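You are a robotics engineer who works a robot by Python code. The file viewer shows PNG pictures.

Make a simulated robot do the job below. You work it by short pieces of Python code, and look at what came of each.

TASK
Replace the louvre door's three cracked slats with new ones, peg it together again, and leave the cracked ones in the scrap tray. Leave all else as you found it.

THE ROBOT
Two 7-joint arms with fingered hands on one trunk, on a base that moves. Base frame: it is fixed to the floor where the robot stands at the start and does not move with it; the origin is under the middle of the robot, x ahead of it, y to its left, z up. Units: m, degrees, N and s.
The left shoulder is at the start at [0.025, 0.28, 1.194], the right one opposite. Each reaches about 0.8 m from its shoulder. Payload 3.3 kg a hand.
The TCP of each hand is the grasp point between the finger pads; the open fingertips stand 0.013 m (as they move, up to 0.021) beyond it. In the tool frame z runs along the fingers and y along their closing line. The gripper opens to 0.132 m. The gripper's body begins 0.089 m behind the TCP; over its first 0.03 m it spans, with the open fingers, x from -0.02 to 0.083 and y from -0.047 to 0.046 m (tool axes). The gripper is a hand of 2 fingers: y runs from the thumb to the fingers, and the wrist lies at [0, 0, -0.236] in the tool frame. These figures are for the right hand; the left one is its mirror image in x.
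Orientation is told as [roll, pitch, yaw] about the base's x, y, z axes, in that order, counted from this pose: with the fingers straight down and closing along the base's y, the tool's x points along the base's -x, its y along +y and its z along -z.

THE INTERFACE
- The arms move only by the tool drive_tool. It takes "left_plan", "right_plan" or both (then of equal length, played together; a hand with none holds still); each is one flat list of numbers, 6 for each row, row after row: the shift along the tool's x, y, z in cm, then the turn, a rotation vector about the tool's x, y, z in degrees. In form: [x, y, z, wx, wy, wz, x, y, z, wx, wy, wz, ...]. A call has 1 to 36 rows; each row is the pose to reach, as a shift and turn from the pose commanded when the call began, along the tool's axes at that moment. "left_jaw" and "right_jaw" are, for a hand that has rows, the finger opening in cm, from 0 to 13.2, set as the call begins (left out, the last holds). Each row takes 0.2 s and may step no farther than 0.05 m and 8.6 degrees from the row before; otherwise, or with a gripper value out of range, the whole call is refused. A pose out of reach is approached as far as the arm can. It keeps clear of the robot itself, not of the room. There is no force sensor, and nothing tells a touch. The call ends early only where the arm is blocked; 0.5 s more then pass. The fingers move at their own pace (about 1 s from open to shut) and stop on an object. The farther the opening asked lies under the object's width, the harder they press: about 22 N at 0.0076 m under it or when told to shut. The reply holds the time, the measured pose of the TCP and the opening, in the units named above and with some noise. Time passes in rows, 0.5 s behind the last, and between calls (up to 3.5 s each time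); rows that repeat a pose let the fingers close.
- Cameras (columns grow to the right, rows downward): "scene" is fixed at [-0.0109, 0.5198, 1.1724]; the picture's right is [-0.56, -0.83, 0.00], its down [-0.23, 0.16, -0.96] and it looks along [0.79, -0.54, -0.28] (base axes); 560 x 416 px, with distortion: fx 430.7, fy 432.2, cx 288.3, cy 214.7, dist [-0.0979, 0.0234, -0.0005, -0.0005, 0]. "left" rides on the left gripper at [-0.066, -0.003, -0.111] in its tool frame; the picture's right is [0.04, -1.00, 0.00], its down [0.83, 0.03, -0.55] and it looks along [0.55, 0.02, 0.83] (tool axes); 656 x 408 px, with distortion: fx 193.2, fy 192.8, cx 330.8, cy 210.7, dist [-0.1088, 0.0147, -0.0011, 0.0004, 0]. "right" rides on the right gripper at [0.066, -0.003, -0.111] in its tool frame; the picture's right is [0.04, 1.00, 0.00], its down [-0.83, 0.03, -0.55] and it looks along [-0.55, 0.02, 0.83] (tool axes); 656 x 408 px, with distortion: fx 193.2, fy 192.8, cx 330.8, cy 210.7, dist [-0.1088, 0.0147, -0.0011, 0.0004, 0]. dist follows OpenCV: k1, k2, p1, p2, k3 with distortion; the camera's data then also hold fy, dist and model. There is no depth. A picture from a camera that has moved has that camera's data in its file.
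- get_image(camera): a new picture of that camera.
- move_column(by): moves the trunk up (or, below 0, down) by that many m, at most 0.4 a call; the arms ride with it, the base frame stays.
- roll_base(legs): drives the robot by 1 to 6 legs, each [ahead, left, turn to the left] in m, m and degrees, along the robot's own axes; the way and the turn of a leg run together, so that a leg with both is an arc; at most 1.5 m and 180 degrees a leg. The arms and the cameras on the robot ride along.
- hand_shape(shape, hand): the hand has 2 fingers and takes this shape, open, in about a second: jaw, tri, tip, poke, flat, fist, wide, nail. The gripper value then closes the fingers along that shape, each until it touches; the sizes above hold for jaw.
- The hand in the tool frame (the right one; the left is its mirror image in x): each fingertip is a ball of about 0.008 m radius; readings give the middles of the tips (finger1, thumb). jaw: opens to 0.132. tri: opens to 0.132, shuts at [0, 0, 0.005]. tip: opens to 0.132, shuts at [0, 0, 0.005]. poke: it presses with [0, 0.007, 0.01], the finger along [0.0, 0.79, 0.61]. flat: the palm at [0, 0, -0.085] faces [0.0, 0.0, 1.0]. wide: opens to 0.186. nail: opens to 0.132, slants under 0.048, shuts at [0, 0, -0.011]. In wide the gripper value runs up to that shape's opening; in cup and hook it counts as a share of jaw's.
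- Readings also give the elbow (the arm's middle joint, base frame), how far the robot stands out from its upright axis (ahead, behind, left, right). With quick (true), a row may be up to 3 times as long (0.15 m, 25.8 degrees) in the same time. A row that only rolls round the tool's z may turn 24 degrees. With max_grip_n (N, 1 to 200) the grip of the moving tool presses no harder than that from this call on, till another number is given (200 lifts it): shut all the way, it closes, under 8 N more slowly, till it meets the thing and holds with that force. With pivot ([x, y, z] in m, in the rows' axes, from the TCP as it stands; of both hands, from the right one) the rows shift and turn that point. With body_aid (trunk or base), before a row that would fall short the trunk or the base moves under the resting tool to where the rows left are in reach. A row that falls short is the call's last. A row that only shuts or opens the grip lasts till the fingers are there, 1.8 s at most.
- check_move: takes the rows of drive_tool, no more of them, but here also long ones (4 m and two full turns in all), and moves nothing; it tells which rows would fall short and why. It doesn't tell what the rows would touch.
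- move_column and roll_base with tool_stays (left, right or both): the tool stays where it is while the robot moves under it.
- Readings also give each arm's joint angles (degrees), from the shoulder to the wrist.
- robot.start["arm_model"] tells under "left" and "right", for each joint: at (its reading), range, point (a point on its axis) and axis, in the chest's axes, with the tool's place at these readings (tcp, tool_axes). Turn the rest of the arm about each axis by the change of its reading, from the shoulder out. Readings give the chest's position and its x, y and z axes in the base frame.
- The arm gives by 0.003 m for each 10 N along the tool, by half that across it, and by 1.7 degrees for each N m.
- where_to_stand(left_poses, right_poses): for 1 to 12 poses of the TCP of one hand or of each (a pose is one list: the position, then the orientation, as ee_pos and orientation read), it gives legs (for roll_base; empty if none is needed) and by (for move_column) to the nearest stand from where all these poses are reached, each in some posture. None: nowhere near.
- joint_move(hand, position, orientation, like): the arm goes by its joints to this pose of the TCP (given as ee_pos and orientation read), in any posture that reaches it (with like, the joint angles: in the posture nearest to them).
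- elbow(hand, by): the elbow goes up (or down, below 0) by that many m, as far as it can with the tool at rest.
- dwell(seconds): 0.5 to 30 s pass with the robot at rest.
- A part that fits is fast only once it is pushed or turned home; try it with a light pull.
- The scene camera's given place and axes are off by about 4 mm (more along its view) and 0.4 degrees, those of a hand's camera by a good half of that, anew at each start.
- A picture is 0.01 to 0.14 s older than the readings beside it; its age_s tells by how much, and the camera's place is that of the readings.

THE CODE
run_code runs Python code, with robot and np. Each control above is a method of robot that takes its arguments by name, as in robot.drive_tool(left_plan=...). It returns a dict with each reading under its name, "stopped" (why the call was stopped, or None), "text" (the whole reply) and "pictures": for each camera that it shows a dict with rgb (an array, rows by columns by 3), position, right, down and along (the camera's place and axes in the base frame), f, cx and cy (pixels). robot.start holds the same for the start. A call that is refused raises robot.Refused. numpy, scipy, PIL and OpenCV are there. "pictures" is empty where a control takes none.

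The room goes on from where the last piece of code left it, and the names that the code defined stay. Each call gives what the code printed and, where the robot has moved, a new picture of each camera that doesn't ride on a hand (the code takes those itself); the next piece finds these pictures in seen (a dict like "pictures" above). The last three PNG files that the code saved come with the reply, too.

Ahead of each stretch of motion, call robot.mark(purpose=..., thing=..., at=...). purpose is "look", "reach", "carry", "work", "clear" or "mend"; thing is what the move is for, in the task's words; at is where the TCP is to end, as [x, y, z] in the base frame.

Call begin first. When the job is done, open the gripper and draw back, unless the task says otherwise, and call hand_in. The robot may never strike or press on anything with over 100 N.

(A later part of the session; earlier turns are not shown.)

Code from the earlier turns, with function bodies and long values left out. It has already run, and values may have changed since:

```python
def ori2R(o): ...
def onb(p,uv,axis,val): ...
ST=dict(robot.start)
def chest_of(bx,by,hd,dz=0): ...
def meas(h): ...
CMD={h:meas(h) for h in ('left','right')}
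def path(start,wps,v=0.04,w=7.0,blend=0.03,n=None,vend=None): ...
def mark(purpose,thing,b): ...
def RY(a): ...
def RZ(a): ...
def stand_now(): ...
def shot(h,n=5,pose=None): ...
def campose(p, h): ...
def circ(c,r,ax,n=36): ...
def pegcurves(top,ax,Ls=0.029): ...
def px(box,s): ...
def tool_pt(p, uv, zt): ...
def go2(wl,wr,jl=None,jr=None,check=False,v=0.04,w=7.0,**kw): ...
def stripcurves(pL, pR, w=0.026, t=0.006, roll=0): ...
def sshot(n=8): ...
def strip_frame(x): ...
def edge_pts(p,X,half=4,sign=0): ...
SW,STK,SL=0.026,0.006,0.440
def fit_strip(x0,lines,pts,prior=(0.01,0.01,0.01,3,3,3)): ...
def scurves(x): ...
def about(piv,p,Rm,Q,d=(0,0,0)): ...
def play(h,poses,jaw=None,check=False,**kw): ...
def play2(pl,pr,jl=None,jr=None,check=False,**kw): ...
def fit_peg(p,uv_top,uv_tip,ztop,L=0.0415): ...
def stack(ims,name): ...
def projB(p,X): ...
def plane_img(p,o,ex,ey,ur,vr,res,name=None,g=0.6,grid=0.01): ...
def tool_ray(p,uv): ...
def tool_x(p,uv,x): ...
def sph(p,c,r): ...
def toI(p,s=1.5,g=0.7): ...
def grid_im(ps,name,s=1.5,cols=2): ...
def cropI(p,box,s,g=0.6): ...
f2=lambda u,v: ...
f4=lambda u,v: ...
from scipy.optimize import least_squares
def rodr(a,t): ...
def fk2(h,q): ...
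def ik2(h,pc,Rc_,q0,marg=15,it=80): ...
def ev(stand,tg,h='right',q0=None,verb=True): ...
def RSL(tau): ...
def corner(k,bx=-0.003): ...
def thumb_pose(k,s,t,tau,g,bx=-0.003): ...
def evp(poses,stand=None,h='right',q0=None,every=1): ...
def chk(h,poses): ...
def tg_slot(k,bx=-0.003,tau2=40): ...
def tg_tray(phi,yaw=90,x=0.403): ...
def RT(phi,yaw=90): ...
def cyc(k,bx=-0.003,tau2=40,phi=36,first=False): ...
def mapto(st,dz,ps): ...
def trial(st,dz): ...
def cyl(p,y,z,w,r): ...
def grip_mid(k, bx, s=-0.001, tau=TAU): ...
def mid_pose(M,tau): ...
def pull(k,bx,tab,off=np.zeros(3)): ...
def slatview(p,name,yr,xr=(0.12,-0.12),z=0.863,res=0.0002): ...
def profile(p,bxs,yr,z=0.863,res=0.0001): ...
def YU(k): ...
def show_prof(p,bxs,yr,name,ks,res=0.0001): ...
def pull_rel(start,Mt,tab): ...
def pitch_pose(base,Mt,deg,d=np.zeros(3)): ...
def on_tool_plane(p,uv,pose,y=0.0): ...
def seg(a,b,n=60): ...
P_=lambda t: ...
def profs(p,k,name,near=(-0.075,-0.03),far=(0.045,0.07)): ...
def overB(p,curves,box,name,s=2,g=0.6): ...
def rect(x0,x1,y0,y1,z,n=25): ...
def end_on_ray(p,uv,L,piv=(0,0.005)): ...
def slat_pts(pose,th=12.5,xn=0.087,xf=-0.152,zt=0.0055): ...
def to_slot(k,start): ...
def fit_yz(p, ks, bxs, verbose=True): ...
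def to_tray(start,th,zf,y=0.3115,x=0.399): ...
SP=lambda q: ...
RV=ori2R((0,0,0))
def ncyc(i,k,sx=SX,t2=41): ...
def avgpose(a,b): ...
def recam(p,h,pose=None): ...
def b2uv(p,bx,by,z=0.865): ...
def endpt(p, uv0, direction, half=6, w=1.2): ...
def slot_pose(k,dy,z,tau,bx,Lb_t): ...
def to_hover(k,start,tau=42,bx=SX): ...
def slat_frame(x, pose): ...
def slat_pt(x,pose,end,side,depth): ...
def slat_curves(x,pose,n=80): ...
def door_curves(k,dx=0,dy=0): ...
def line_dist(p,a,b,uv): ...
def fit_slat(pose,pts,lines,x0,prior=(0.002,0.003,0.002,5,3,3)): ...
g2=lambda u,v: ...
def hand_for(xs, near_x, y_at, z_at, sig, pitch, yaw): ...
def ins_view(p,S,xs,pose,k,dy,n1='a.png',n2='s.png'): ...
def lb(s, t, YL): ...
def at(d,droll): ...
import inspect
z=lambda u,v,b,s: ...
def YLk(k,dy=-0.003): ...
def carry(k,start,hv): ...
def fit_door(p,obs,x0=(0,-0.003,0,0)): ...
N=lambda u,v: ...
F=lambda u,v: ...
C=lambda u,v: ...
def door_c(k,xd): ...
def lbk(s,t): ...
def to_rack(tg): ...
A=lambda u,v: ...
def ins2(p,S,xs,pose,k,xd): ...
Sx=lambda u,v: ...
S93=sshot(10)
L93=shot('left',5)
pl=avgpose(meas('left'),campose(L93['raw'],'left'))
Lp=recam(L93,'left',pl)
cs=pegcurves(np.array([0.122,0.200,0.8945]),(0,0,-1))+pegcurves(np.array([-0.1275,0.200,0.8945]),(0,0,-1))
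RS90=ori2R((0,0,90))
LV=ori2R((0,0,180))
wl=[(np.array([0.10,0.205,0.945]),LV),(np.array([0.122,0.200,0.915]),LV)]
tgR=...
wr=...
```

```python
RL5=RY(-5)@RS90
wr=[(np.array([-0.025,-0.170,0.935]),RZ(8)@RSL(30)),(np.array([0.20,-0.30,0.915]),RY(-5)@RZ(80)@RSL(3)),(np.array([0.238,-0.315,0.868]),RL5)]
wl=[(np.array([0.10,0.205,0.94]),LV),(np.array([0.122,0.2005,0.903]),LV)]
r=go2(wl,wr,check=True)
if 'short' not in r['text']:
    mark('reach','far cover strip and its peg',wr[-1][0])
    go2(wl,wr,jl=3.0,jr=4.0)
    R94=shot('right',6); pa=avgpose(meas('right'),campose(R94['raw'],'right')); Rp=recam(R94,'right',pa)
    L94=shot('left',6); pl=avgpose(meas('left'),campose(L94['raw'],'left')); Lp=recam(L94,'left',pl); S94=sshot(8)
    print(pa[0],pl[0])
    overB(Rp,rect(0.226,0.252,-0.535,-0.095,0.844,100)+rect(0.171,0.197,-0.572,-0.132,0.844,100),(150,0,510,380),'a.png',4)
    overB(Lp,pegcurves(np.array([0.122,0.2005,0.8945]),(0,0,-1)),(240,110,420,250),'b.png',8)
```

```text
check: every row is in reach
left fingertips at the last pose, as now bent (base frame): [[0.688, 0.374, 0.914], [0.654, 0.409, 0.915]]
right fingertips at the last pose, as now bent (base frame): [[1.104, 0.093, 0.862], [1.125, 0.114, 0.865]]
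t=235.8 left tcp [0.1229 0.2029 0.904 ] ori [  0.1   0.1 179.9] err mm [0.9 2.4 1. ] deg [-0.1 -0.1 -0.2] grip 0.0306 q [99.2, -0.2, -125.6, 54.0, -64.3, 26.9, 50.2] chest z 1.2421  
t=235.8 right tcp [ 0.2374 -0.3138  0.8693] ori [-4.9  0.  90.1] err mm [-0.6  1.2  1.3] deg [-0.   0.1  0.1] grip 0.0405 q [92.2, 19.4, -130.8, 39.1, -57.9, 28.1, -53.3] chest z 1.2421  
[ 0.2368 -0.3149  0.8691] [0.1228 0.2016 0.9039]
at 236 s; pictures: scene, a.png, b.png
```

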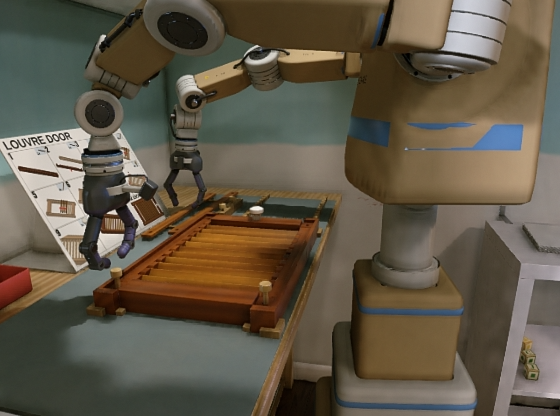

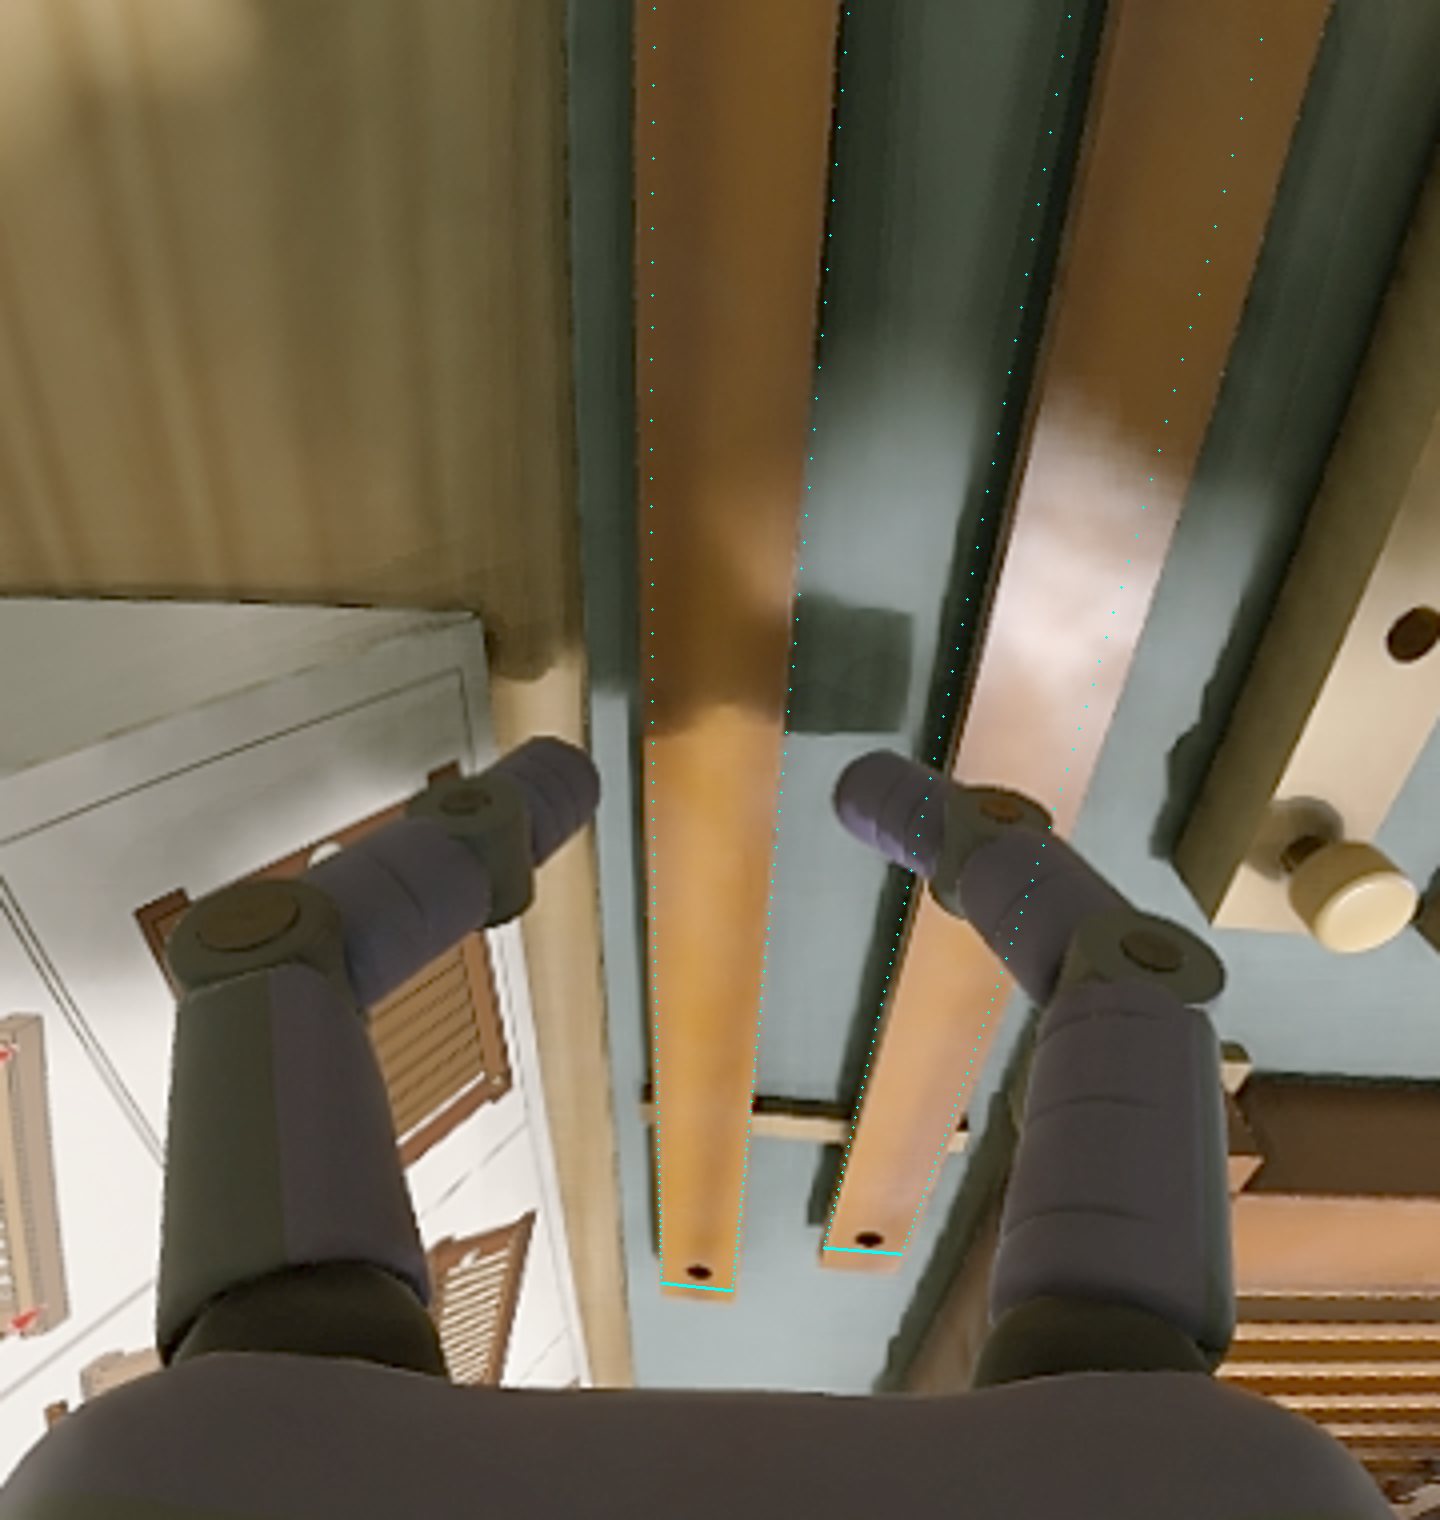

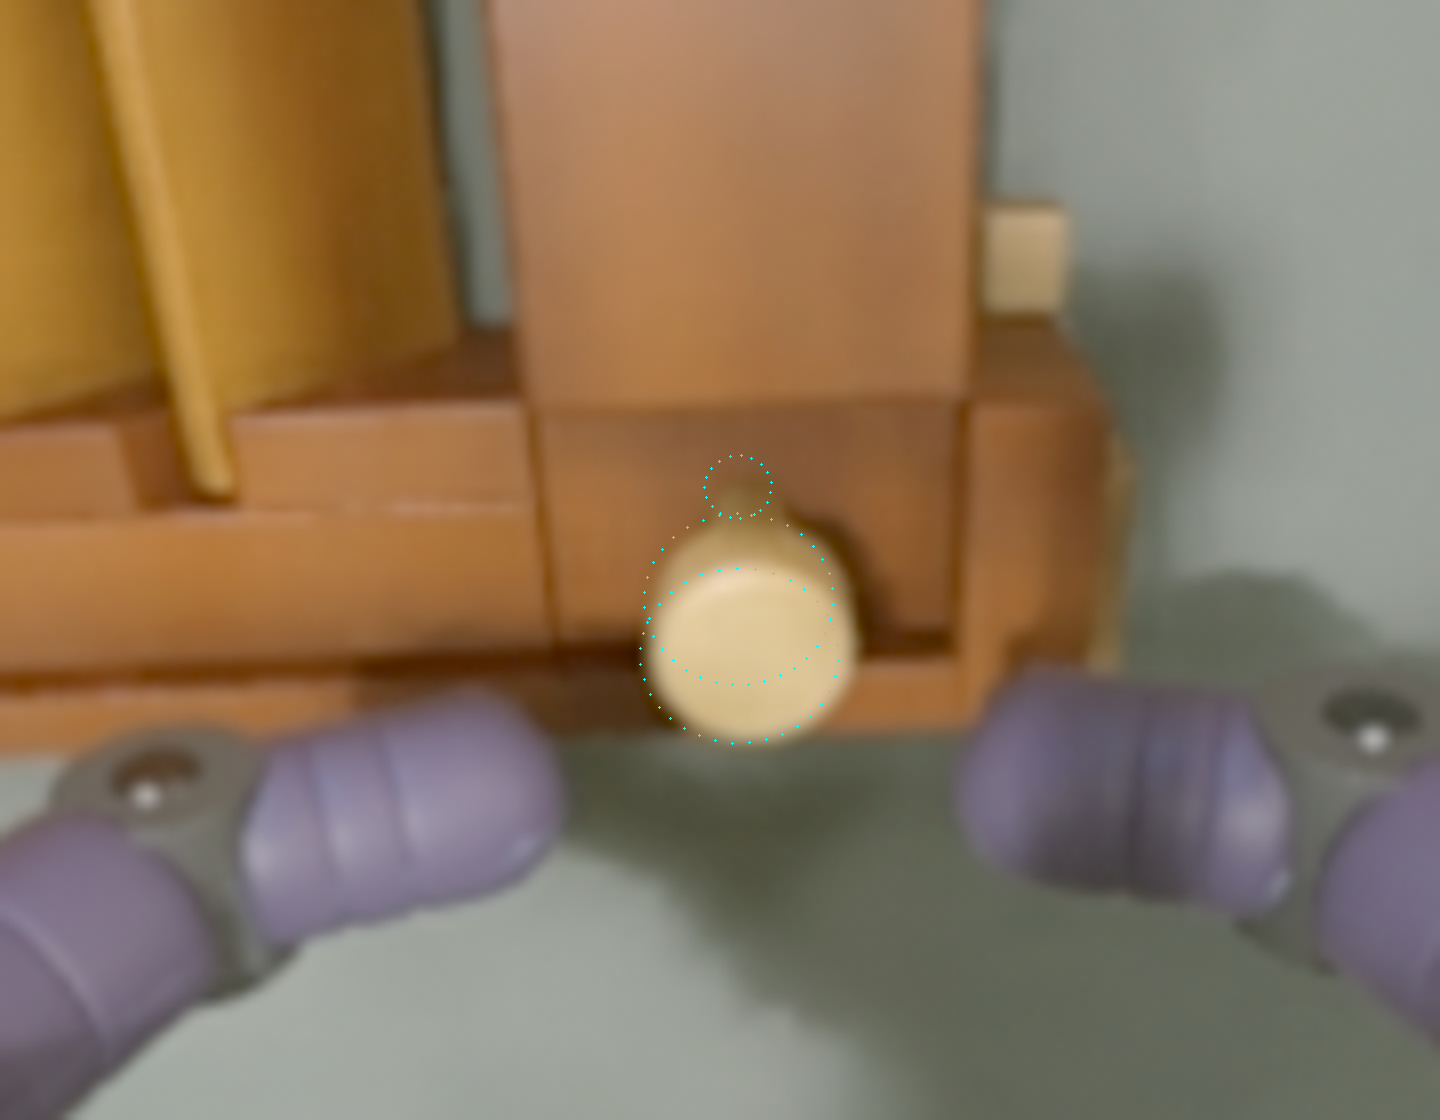

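```python
Z4=lambda u,v:np.array(z(u,v,(150,0),4)); Z14=lambda u,v:np.array(z(u,v,(135,180),14))
lines=[(Rp,1,0,[Z4(*q) for q in [(636,20),(637,300),(641,600),(648,900),(657,1150),(662,1290)]]),(Rp,-1,0,[Z4(*q) for q in [(840,20),(819,300),(795,600),(769,900),(746,1150),(734,1295)]])]
pts=[(Rp,(0,0.2005,0),Z4(699,1272)),(Rp,(0,0.22,0),Z4(698,1299)),(S93,(0.013,0.22,0),Z14(85,770)),(S93,(-0.013,0.22,0),Z14(228,785)),(S93,(0,0.2005,0),Z14(218,725)),(S93,(0,-0.22,0),Z14(1092,190))]
xf=fit_strip(np.array([0.239,-0.315,0.844,0,0,0]),lines,pts,prior=(0.01,0.01,0.003,3,0.2,0.5))
lines=[(Rp,1,0,[Z4(*q) for q in [(1115,20),(1062,300),(995,600),(920,930),(856,1150),(826,1250)]]),(Rp,-1,0,[Z4(*q) for q in [(1327,20),(1243,300),(1148,600),(985,1050),(905,1255)]])]
pts=[(Rp,(0,0.2005,0),Z4(869,1239)),(Rp,(0,0.22,0),Z4(860,1268)),(S93,(0.013,0.22,0),Z14(465,730)),(S93,(0,0.2005,0),Z14(587,692))]
xn=fit_strip(np.array([0.184,-0.352,0.844,0,0,0]),lines,pts,prior=(0.01,0.01,0.003,3,0.2,0.5))
def sc(x,n=100):
    c,R=strip_frame(x); return [seg(c+R@[s*0.013,-0.22,0],c+R@[s*0.013,0.22,0],n) for s in (-1,1)]+[seg(c+R@[-0.013,s*0.22,0],c+R@[0.013,s*0.22,0],8) for s in (-1,1)]+[circ(c+R@[0,s*0.2005,0],0.0045,R[:,2],14) for s in (-1,1)]
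overB(Rp,sc(xf)+sc(xn),(290,0,500,340),'a.png',5)
```

```text
fit [ 0.2398 -0.3139  0.8478  0.3863 -0.0785 -0.1008] rms 0.429929271282673 sd [0.0002 0.001  0.0008 0.0701 0.1909 0.5135]
fit [ 0.18   -0.346   0.8472 -1.1385 -0.0633  0.0229] rms 0.4850245663772598 sd [0.0003 0.0011 0.0009 0.1031 0.1953 0.4871]
at 236 s; pictures: a.png
```

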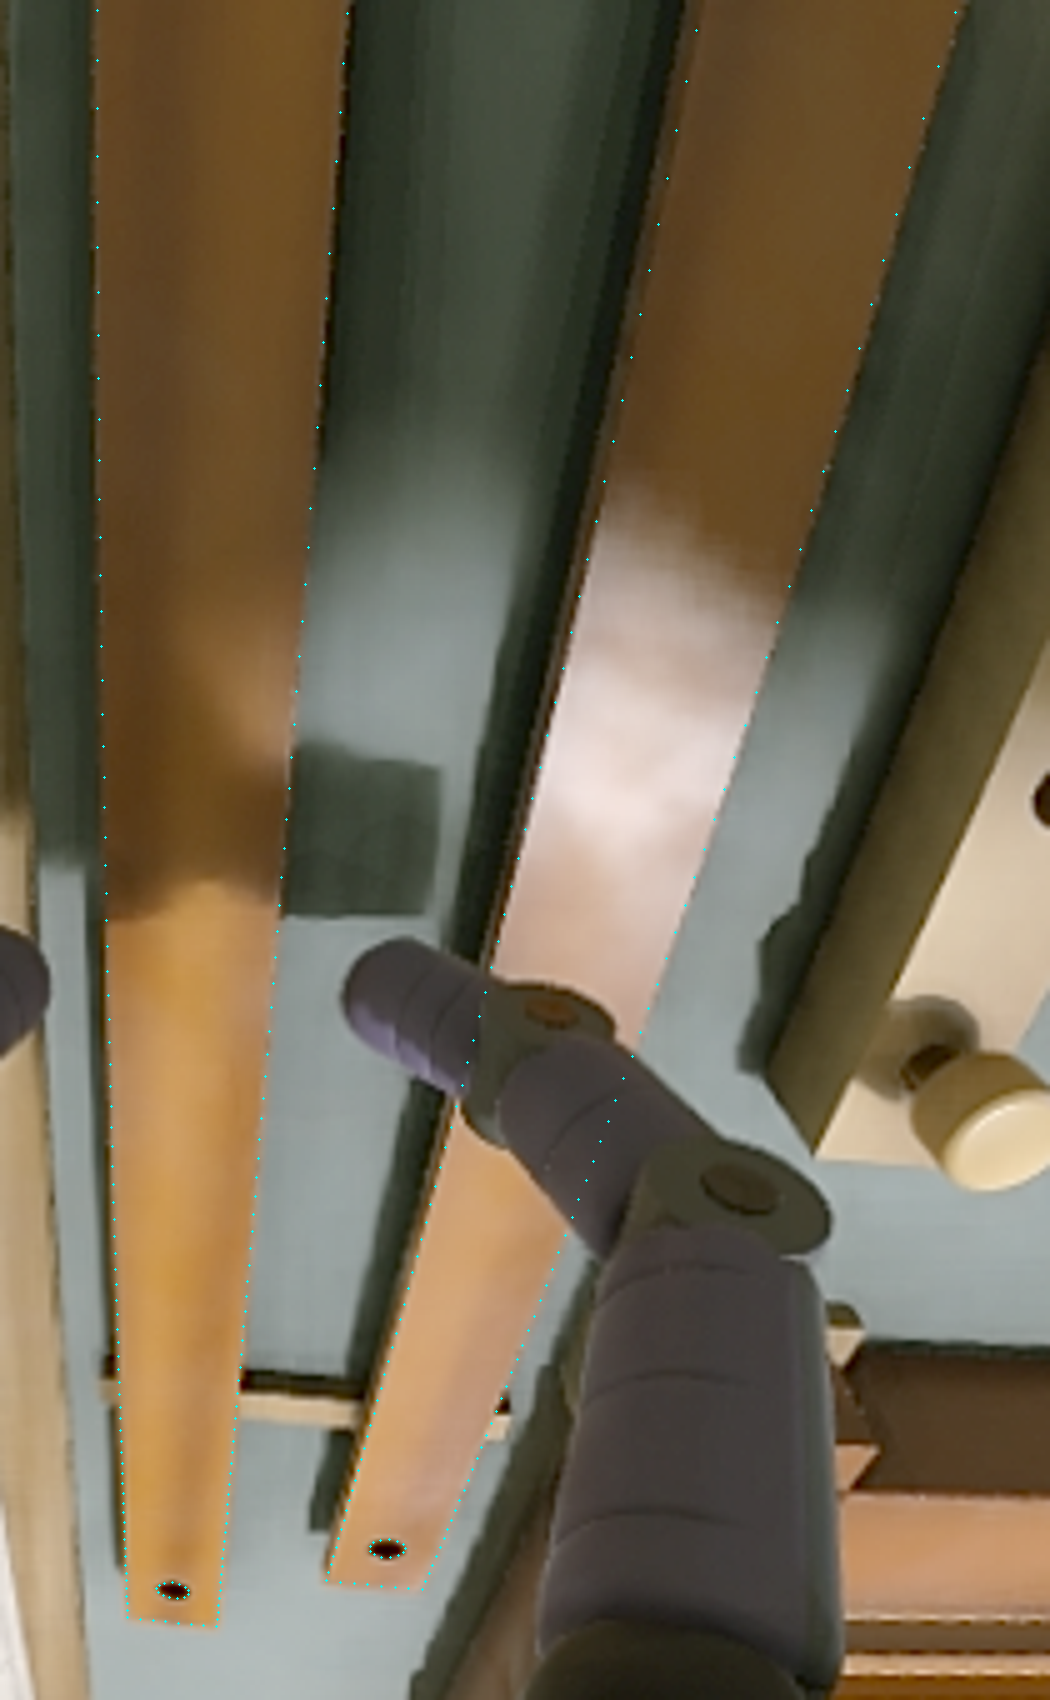

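```python
CMD['right']=pa; CMD['left']=pl
RG=RZ(0.39)@RL5
tr=np.array([0.2394,-0.314,0.8497]); tl=np.array([0.122,0.2015,0.880])
mark('reach','far cover strip and its peg',tr)
go2([(tl,LV)],[(tr,RG)],v=0.012)
R95=shot('right',5); pa=avgpose(meas('right'),campose(R95['raw'],'right')); Rp=recam(R95,'right',pa)
L95=shot('left',5); pl=avgpose(meas('left'),campose(L95['raw'],'left')); Lp=recam(L95,'left',pl); S95=sshot(8)
print(pa[0],pl[0])
stack([overB(Rp,sc(xf),(250,150,410,240),None,9),overB(Lp,pegcurves(np.array([0.122,0.2015,0.8945]),(0,0,-1)),(250,160,410,250),None,9)],'a.png')
stack([cropI(S95,(155,180,225,225),14),cropI(S95,(80,245,150,300),14)],'s.png')
```

```text
t=237.1 left tcp [0.1217 0.2009 0.8797] ori [  -0.3   -0.3 -179.6] err mm [-0.3 -0.6 -0.3] deg [0.3 0.3 0.3] grip 0.0306 q [95.9, -1.6, -126.7, 51.1, -63.0, 26.1, 50.1] chest z 1.2421  
t=237.1 right tcp [ 0.2407 -0.3134  0.8491] ori [-4.8 -0.3 90.2] err mm [ 1.3  0.6 -0.6] deg [ 0.3  0.2 -0.1] grip 0.0405 q [88.5, 16.6, -133.3, 33.1, -55.2, 31.2, -53.2] chest z 1.2421  
[ 0.24   -0.3138  0.8483] [0.1213 0.2008 0.8792]
at 237 s; pictures: scene, a.png, s.png
```

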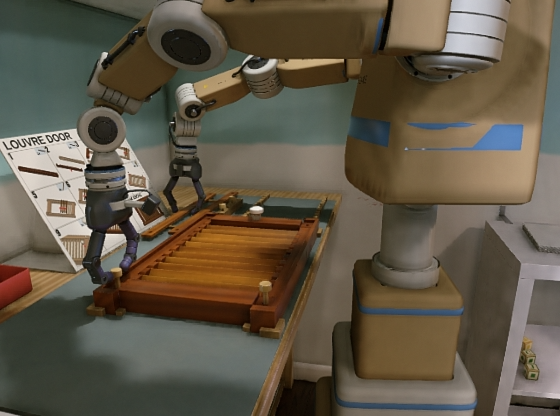

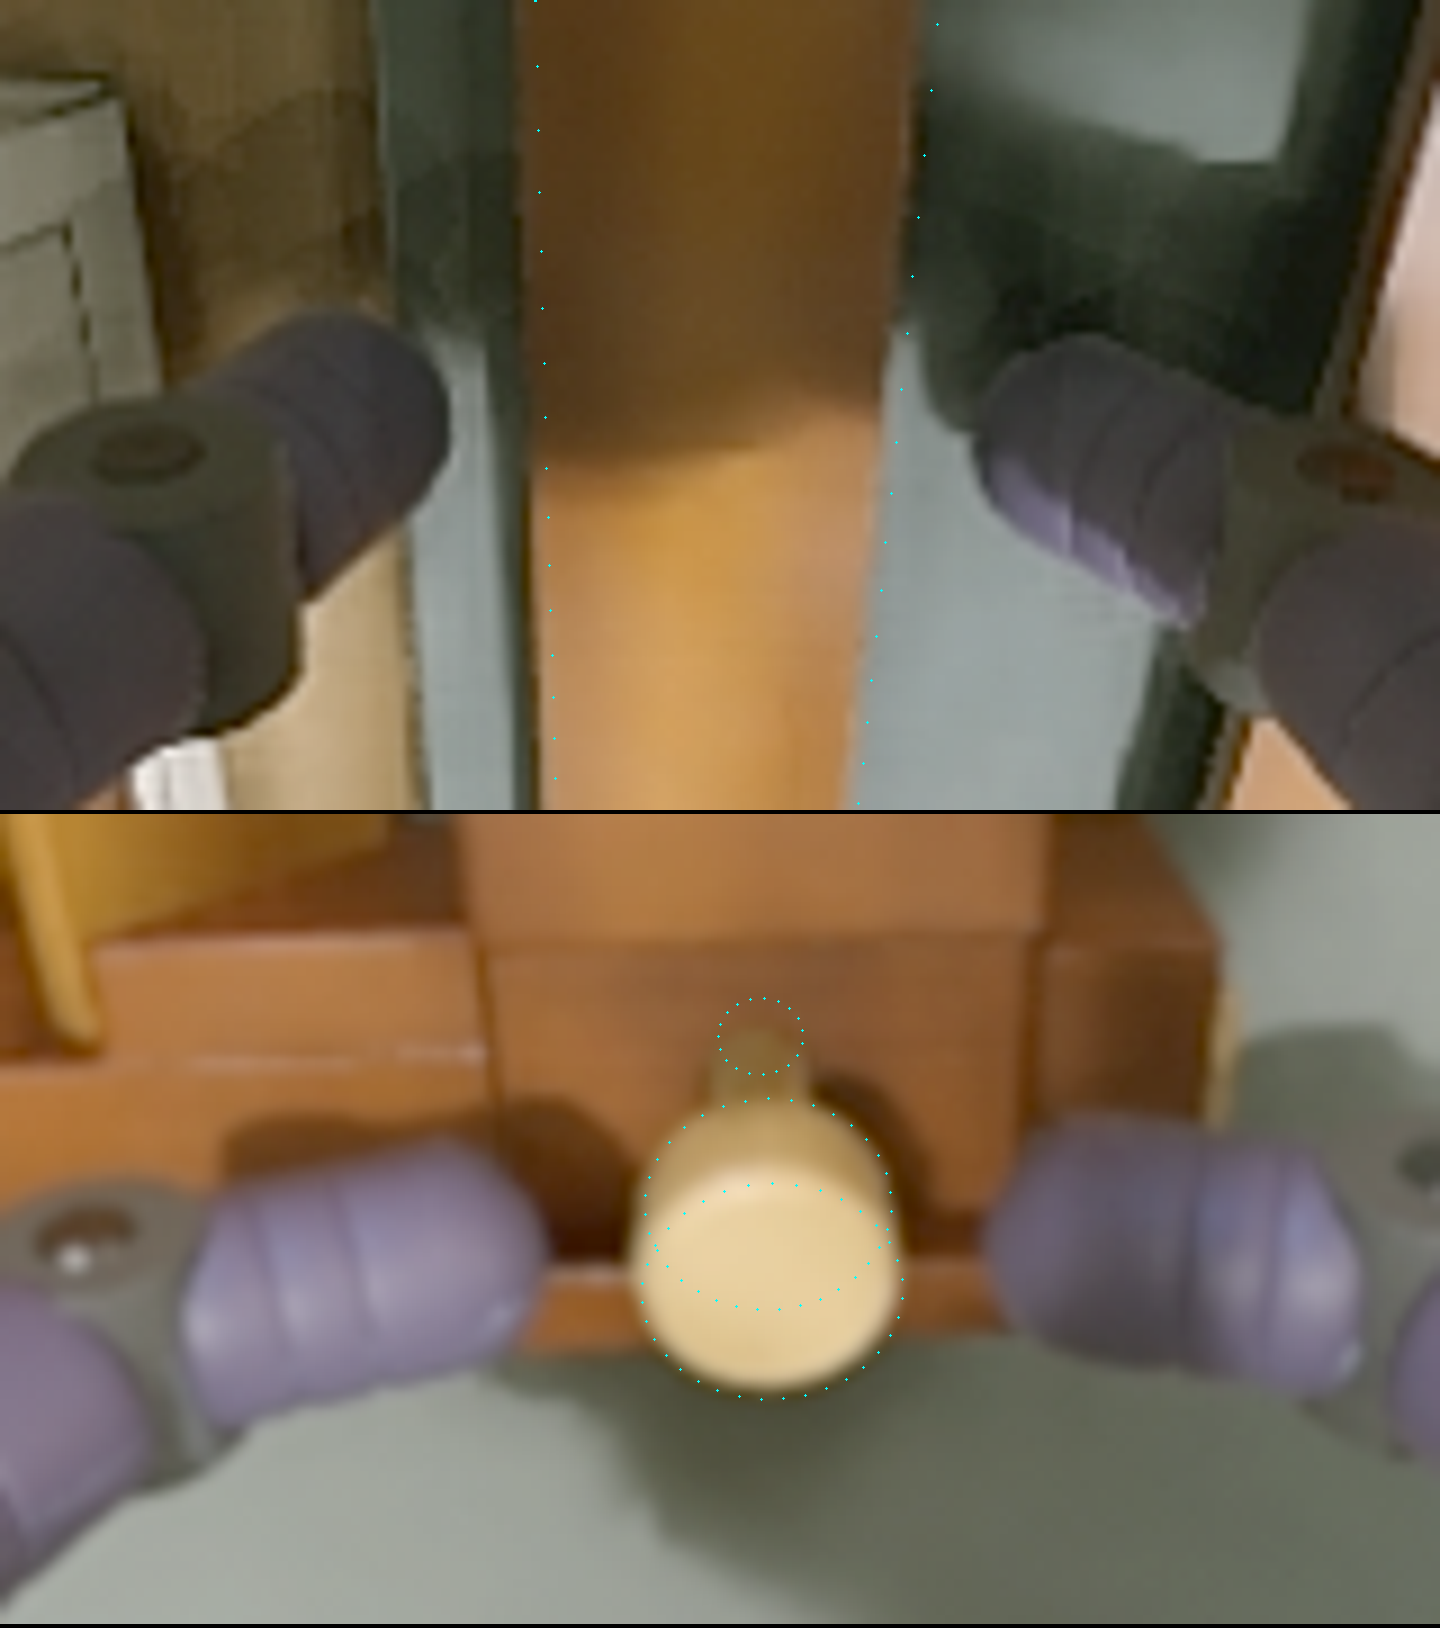

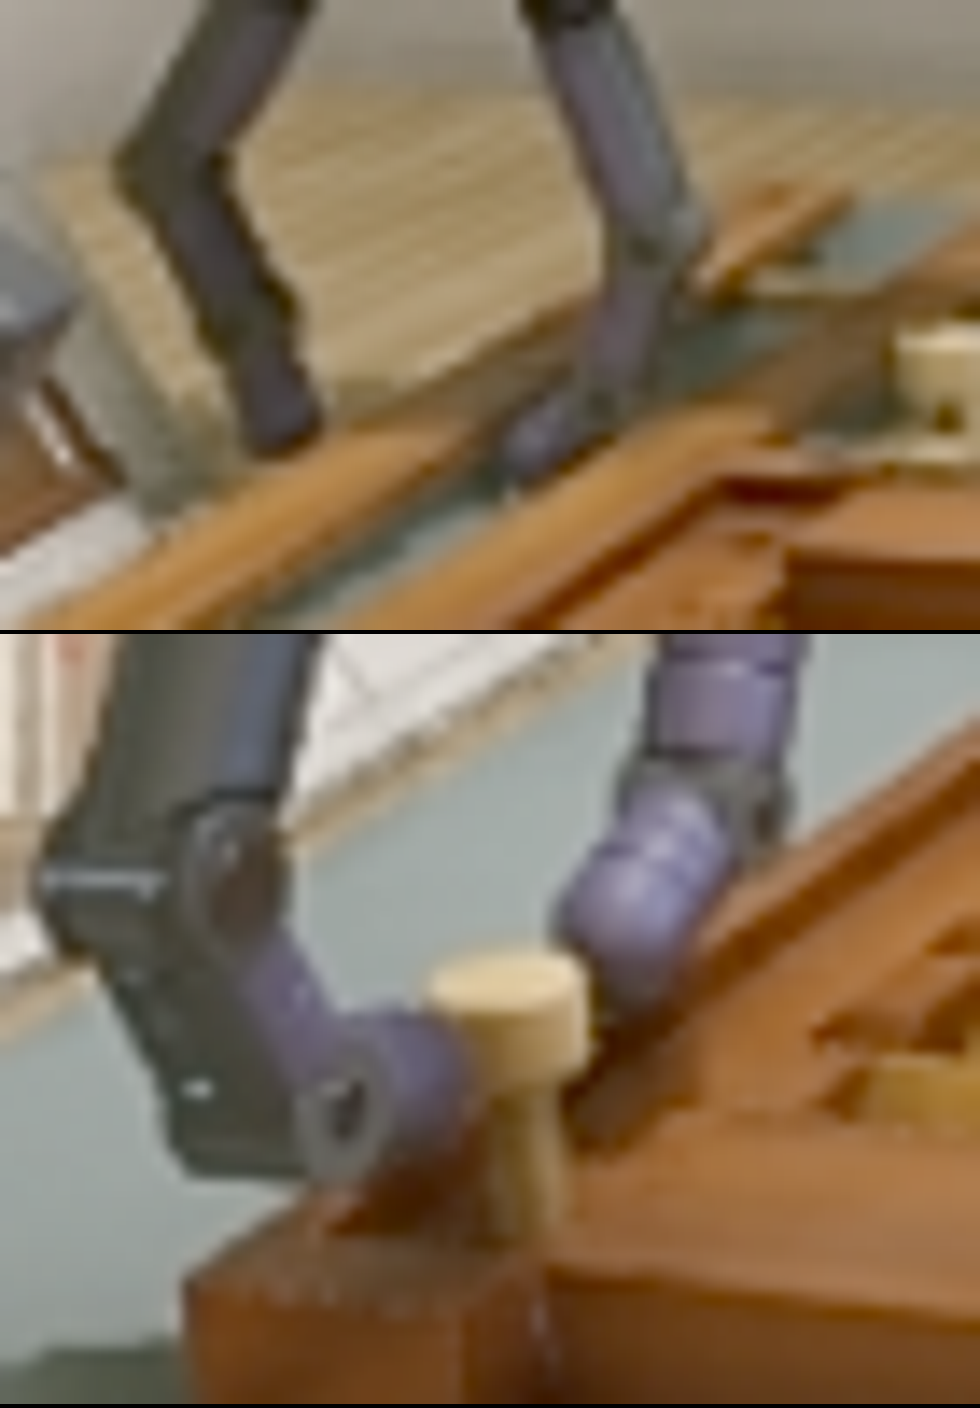

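```python
pr=(CMD['right'][0]+np.array([0.0003,0,0.0015]),CMD['right'][1]); pl0=CMD['left']
play2([pl0,pl0],[pr,pr],jl=0,max_grip_n=12)
mark('carry','far left peg',np.array([0.122,0.2015,0.935]))
ls=[(pl0[0]+np.array([0,0,d]),pl0[1]) for d in (0.004,0.012,0.024,0.040,0.050)]
play2(ls,[pr]*5,jr=0,max_grip_n=12)
R96=shot('right',5); pa=avgpose(meas('right'),campose(R96['raw'],'right')); Rp=recam(R96,'right',pa)
L96=shot('left',5); pl=avgpose(meas('left'),campose(L96['raw'],'left')); Lp=recam(L96,'left',pl); S96=sshot(8)
print(pa[0],pl[0],ST['right_fingertips'])
stack([overB(Rp,sc(xf),(250,150,410,240),None,9),cropI(Lp,(250,120,410,230),9)],'a.png')
stack([cropI(S96,(135,180,245,245),12),cropI(S96,(70,225,150,300),12)],'s.png')
```

```text
t=238.0 left tcp [0.1211 0.2009 0.8805] ori [  -0.3   -0.3 -179.6] err mm [-0.9 -0.6  0.5] deg [0.3 0.3 0.3] grip 0.0137 q [95.9, -1.5, -126.6, 51.4, -63.0, 25.9, 50.3] chest z 1.2421  
t=238.0 right tcp [ 0.2407 -0.3137  0.8485] ori [-4.8 -0.2 90.1] err mm [ 1.   0.3 -2.7] deg [ 0.2  0.2 -0.2] grip 0.0405 q [88.6, 16.5, -133.6, 32.8, -55.2, 31.5, -53.2] chest z 1.2421  
t=239.7 left tcp [0.1216 0.2014 0.9305] ori [  -0.3   -0.3 -179.6] err mm [-0.4 -0.1  0.5] deg [0.3 0.3 0.3] grip 0.0094 q [102.1, -0.5, -125.3, 55.0, -66.4, 28.8, 50.8] chest z 1.2443  
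t=239.7 right tcp [ 0.2407 -0.3135  0.8482] ori [-4.8 -0.2 90.1] err mm [ 1.   0.5 -3. ] deg [ 0.2  0.2 -0.2] grip 0.0236 q [87.9, 16.0, -134.1, 31.8, -54.6, 32.1, -53.1] chest z 1.2443  
[ 0.2395 -0.3142  0.8487] [0.1213 0.2008 0.9293] [[0.0, 0.0178, 0.0047], [0.0001, -0.0195, 0.0035]]
at 240 s; pictures: scene, a.png, s.png
```

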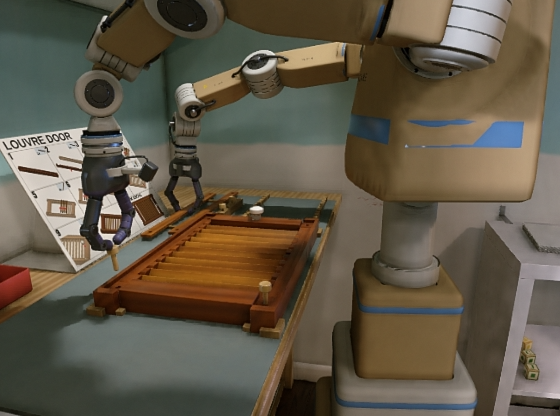

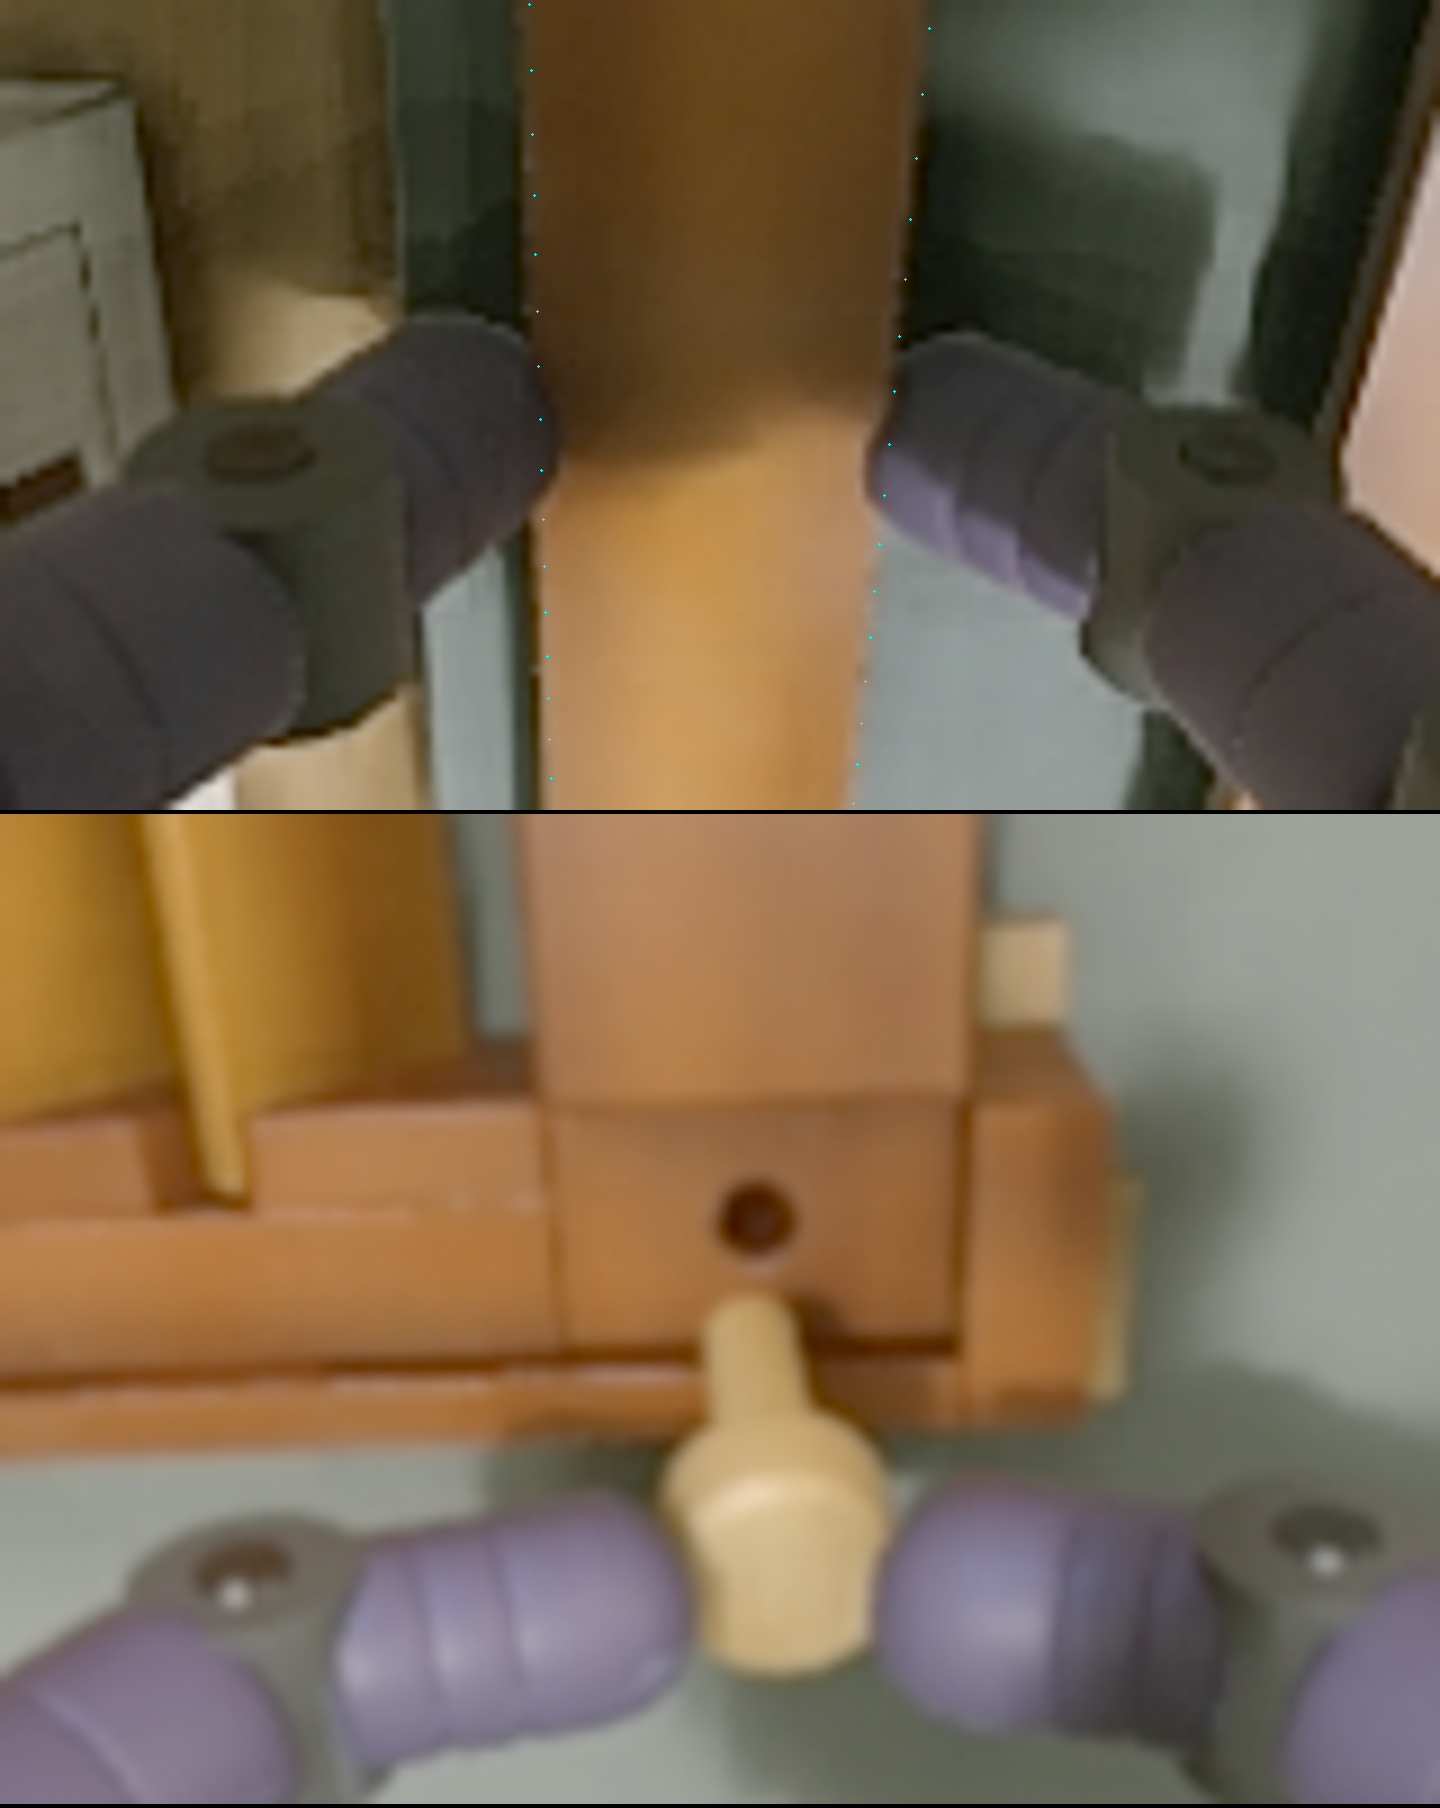

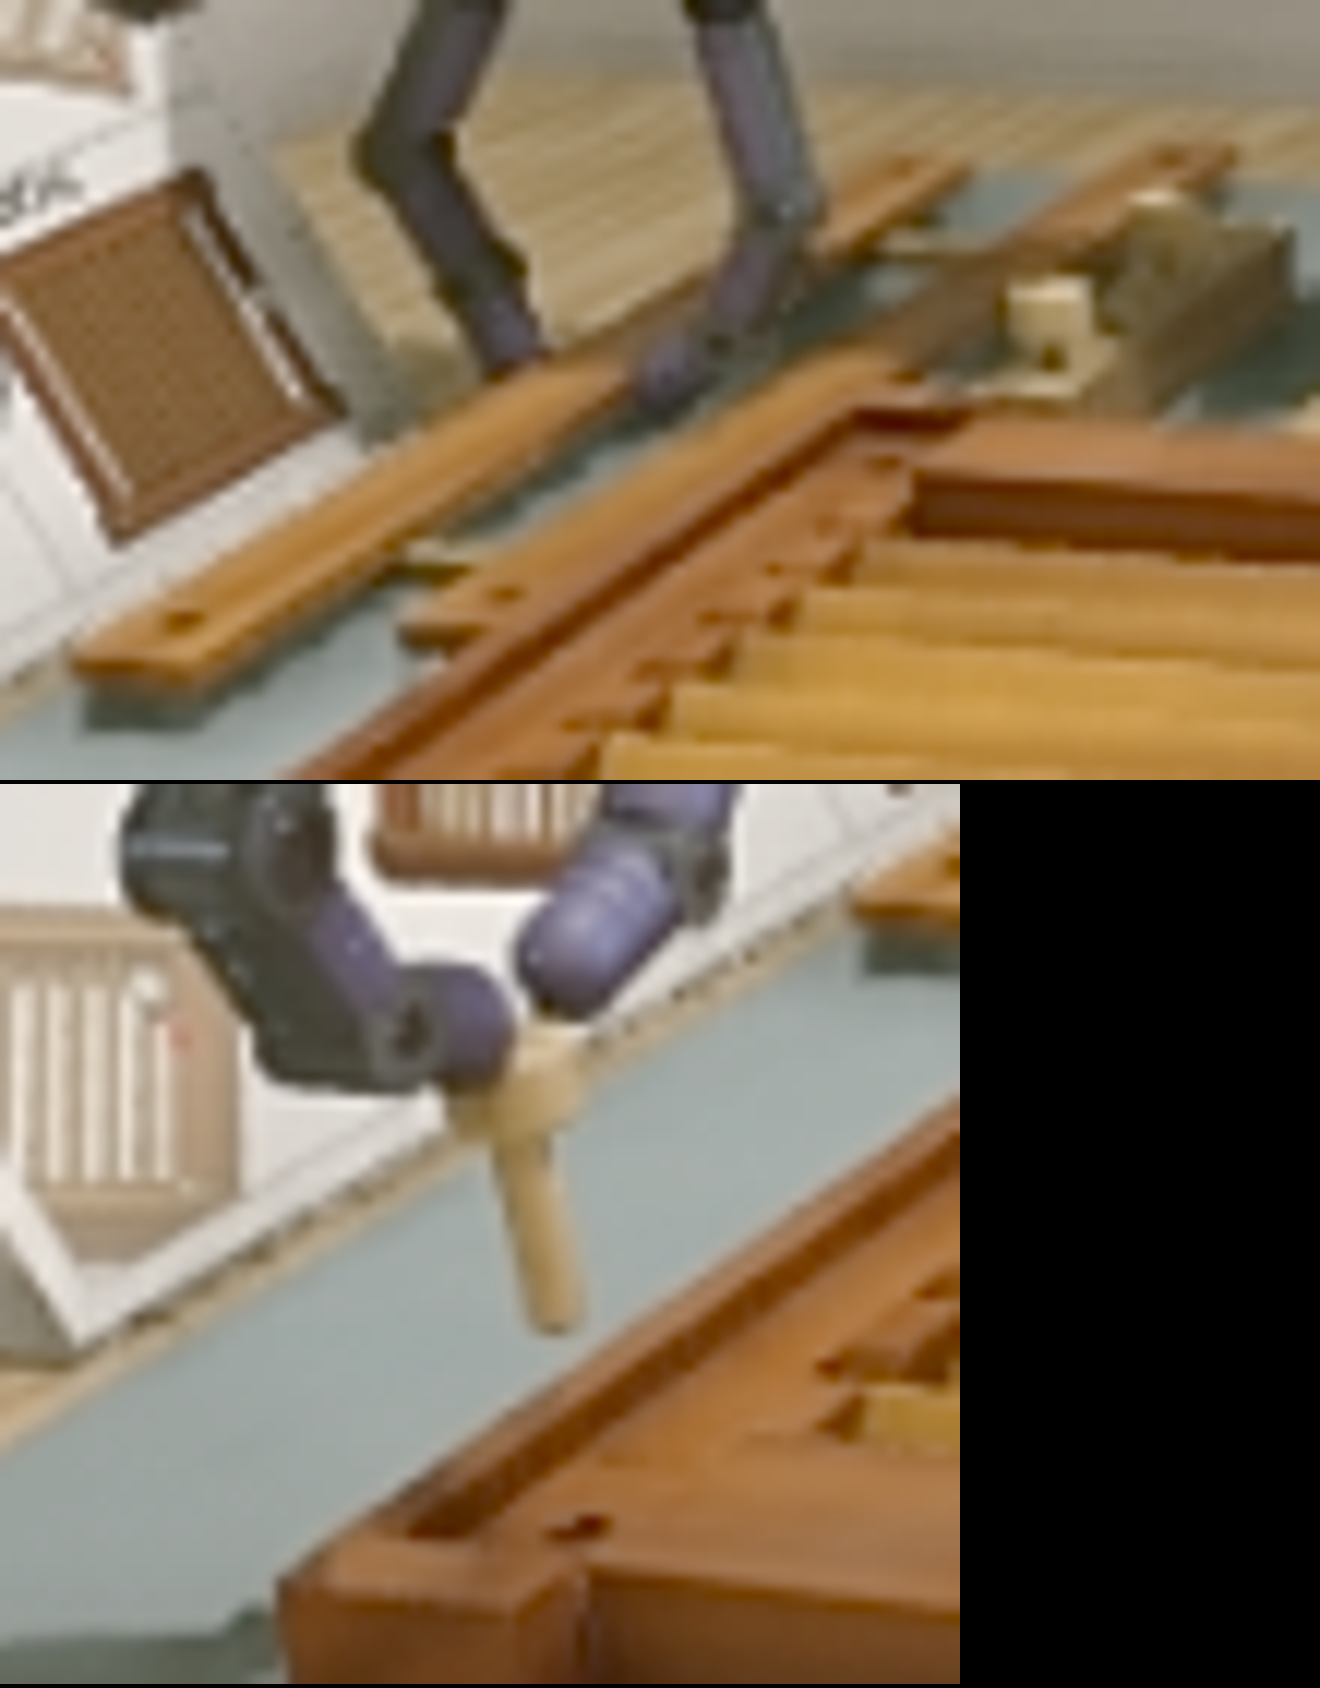

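```python
Lq=lambda u,v:np.array(z(u,v-814,(250,120),9)); Sq=lambda u,v:np.array(z(u,v-784,(70,225),12))
def tri(obs):
    s=least_squares(lambda x:np.concatenate([projB(p,x)[0]-uv for p,uv in obs]),np.array([0.12,0.2,0.9]),x_scale=1e-3); print(np.round(s.x,4),np.round(s.fun,1)); return s.x
tip=tri([(Lp,Lq(752,1322)),(S96,Sq(554,1322))]); top=tri([(Lp,Lq(778,1578)),(S96,Sq(512,1045))])
print(np.linalg.norm(tip-top),(tip-top)/np.linalg.norm(tip-top))
hole=onb(Lp,Lq(757,1220),2,0.8645); print(hole, tri([(Lp,Lq(757,1220)),(S96,Sq(583,1526))]))
cs=pegcurves(top,tip-top)+[circ(hole,0.0045,(0,0,1),20)]
overB(Lp,cs,(305,150,365,225),'a.png',18); overB(S96,cs,(90,230,135,295),'s.png',18)
```

```text
[0.1203 0.2013 0.893 ] [0.5 0.9 1.9 0.6]
[0.1227 0.2022 0.9333] [0.2 0.4 0.9 0.4]
0.040317579551601423 [-0.0604 -0.0232 -0.9979]
[0.1208 0.2022 0.8637] [0.3 0.5 1.  0.2]
[0.12   0.2019 0.8645] [0.1208 0.2022 0.8637]
at 240 s; pictures: a.png, s.png
```

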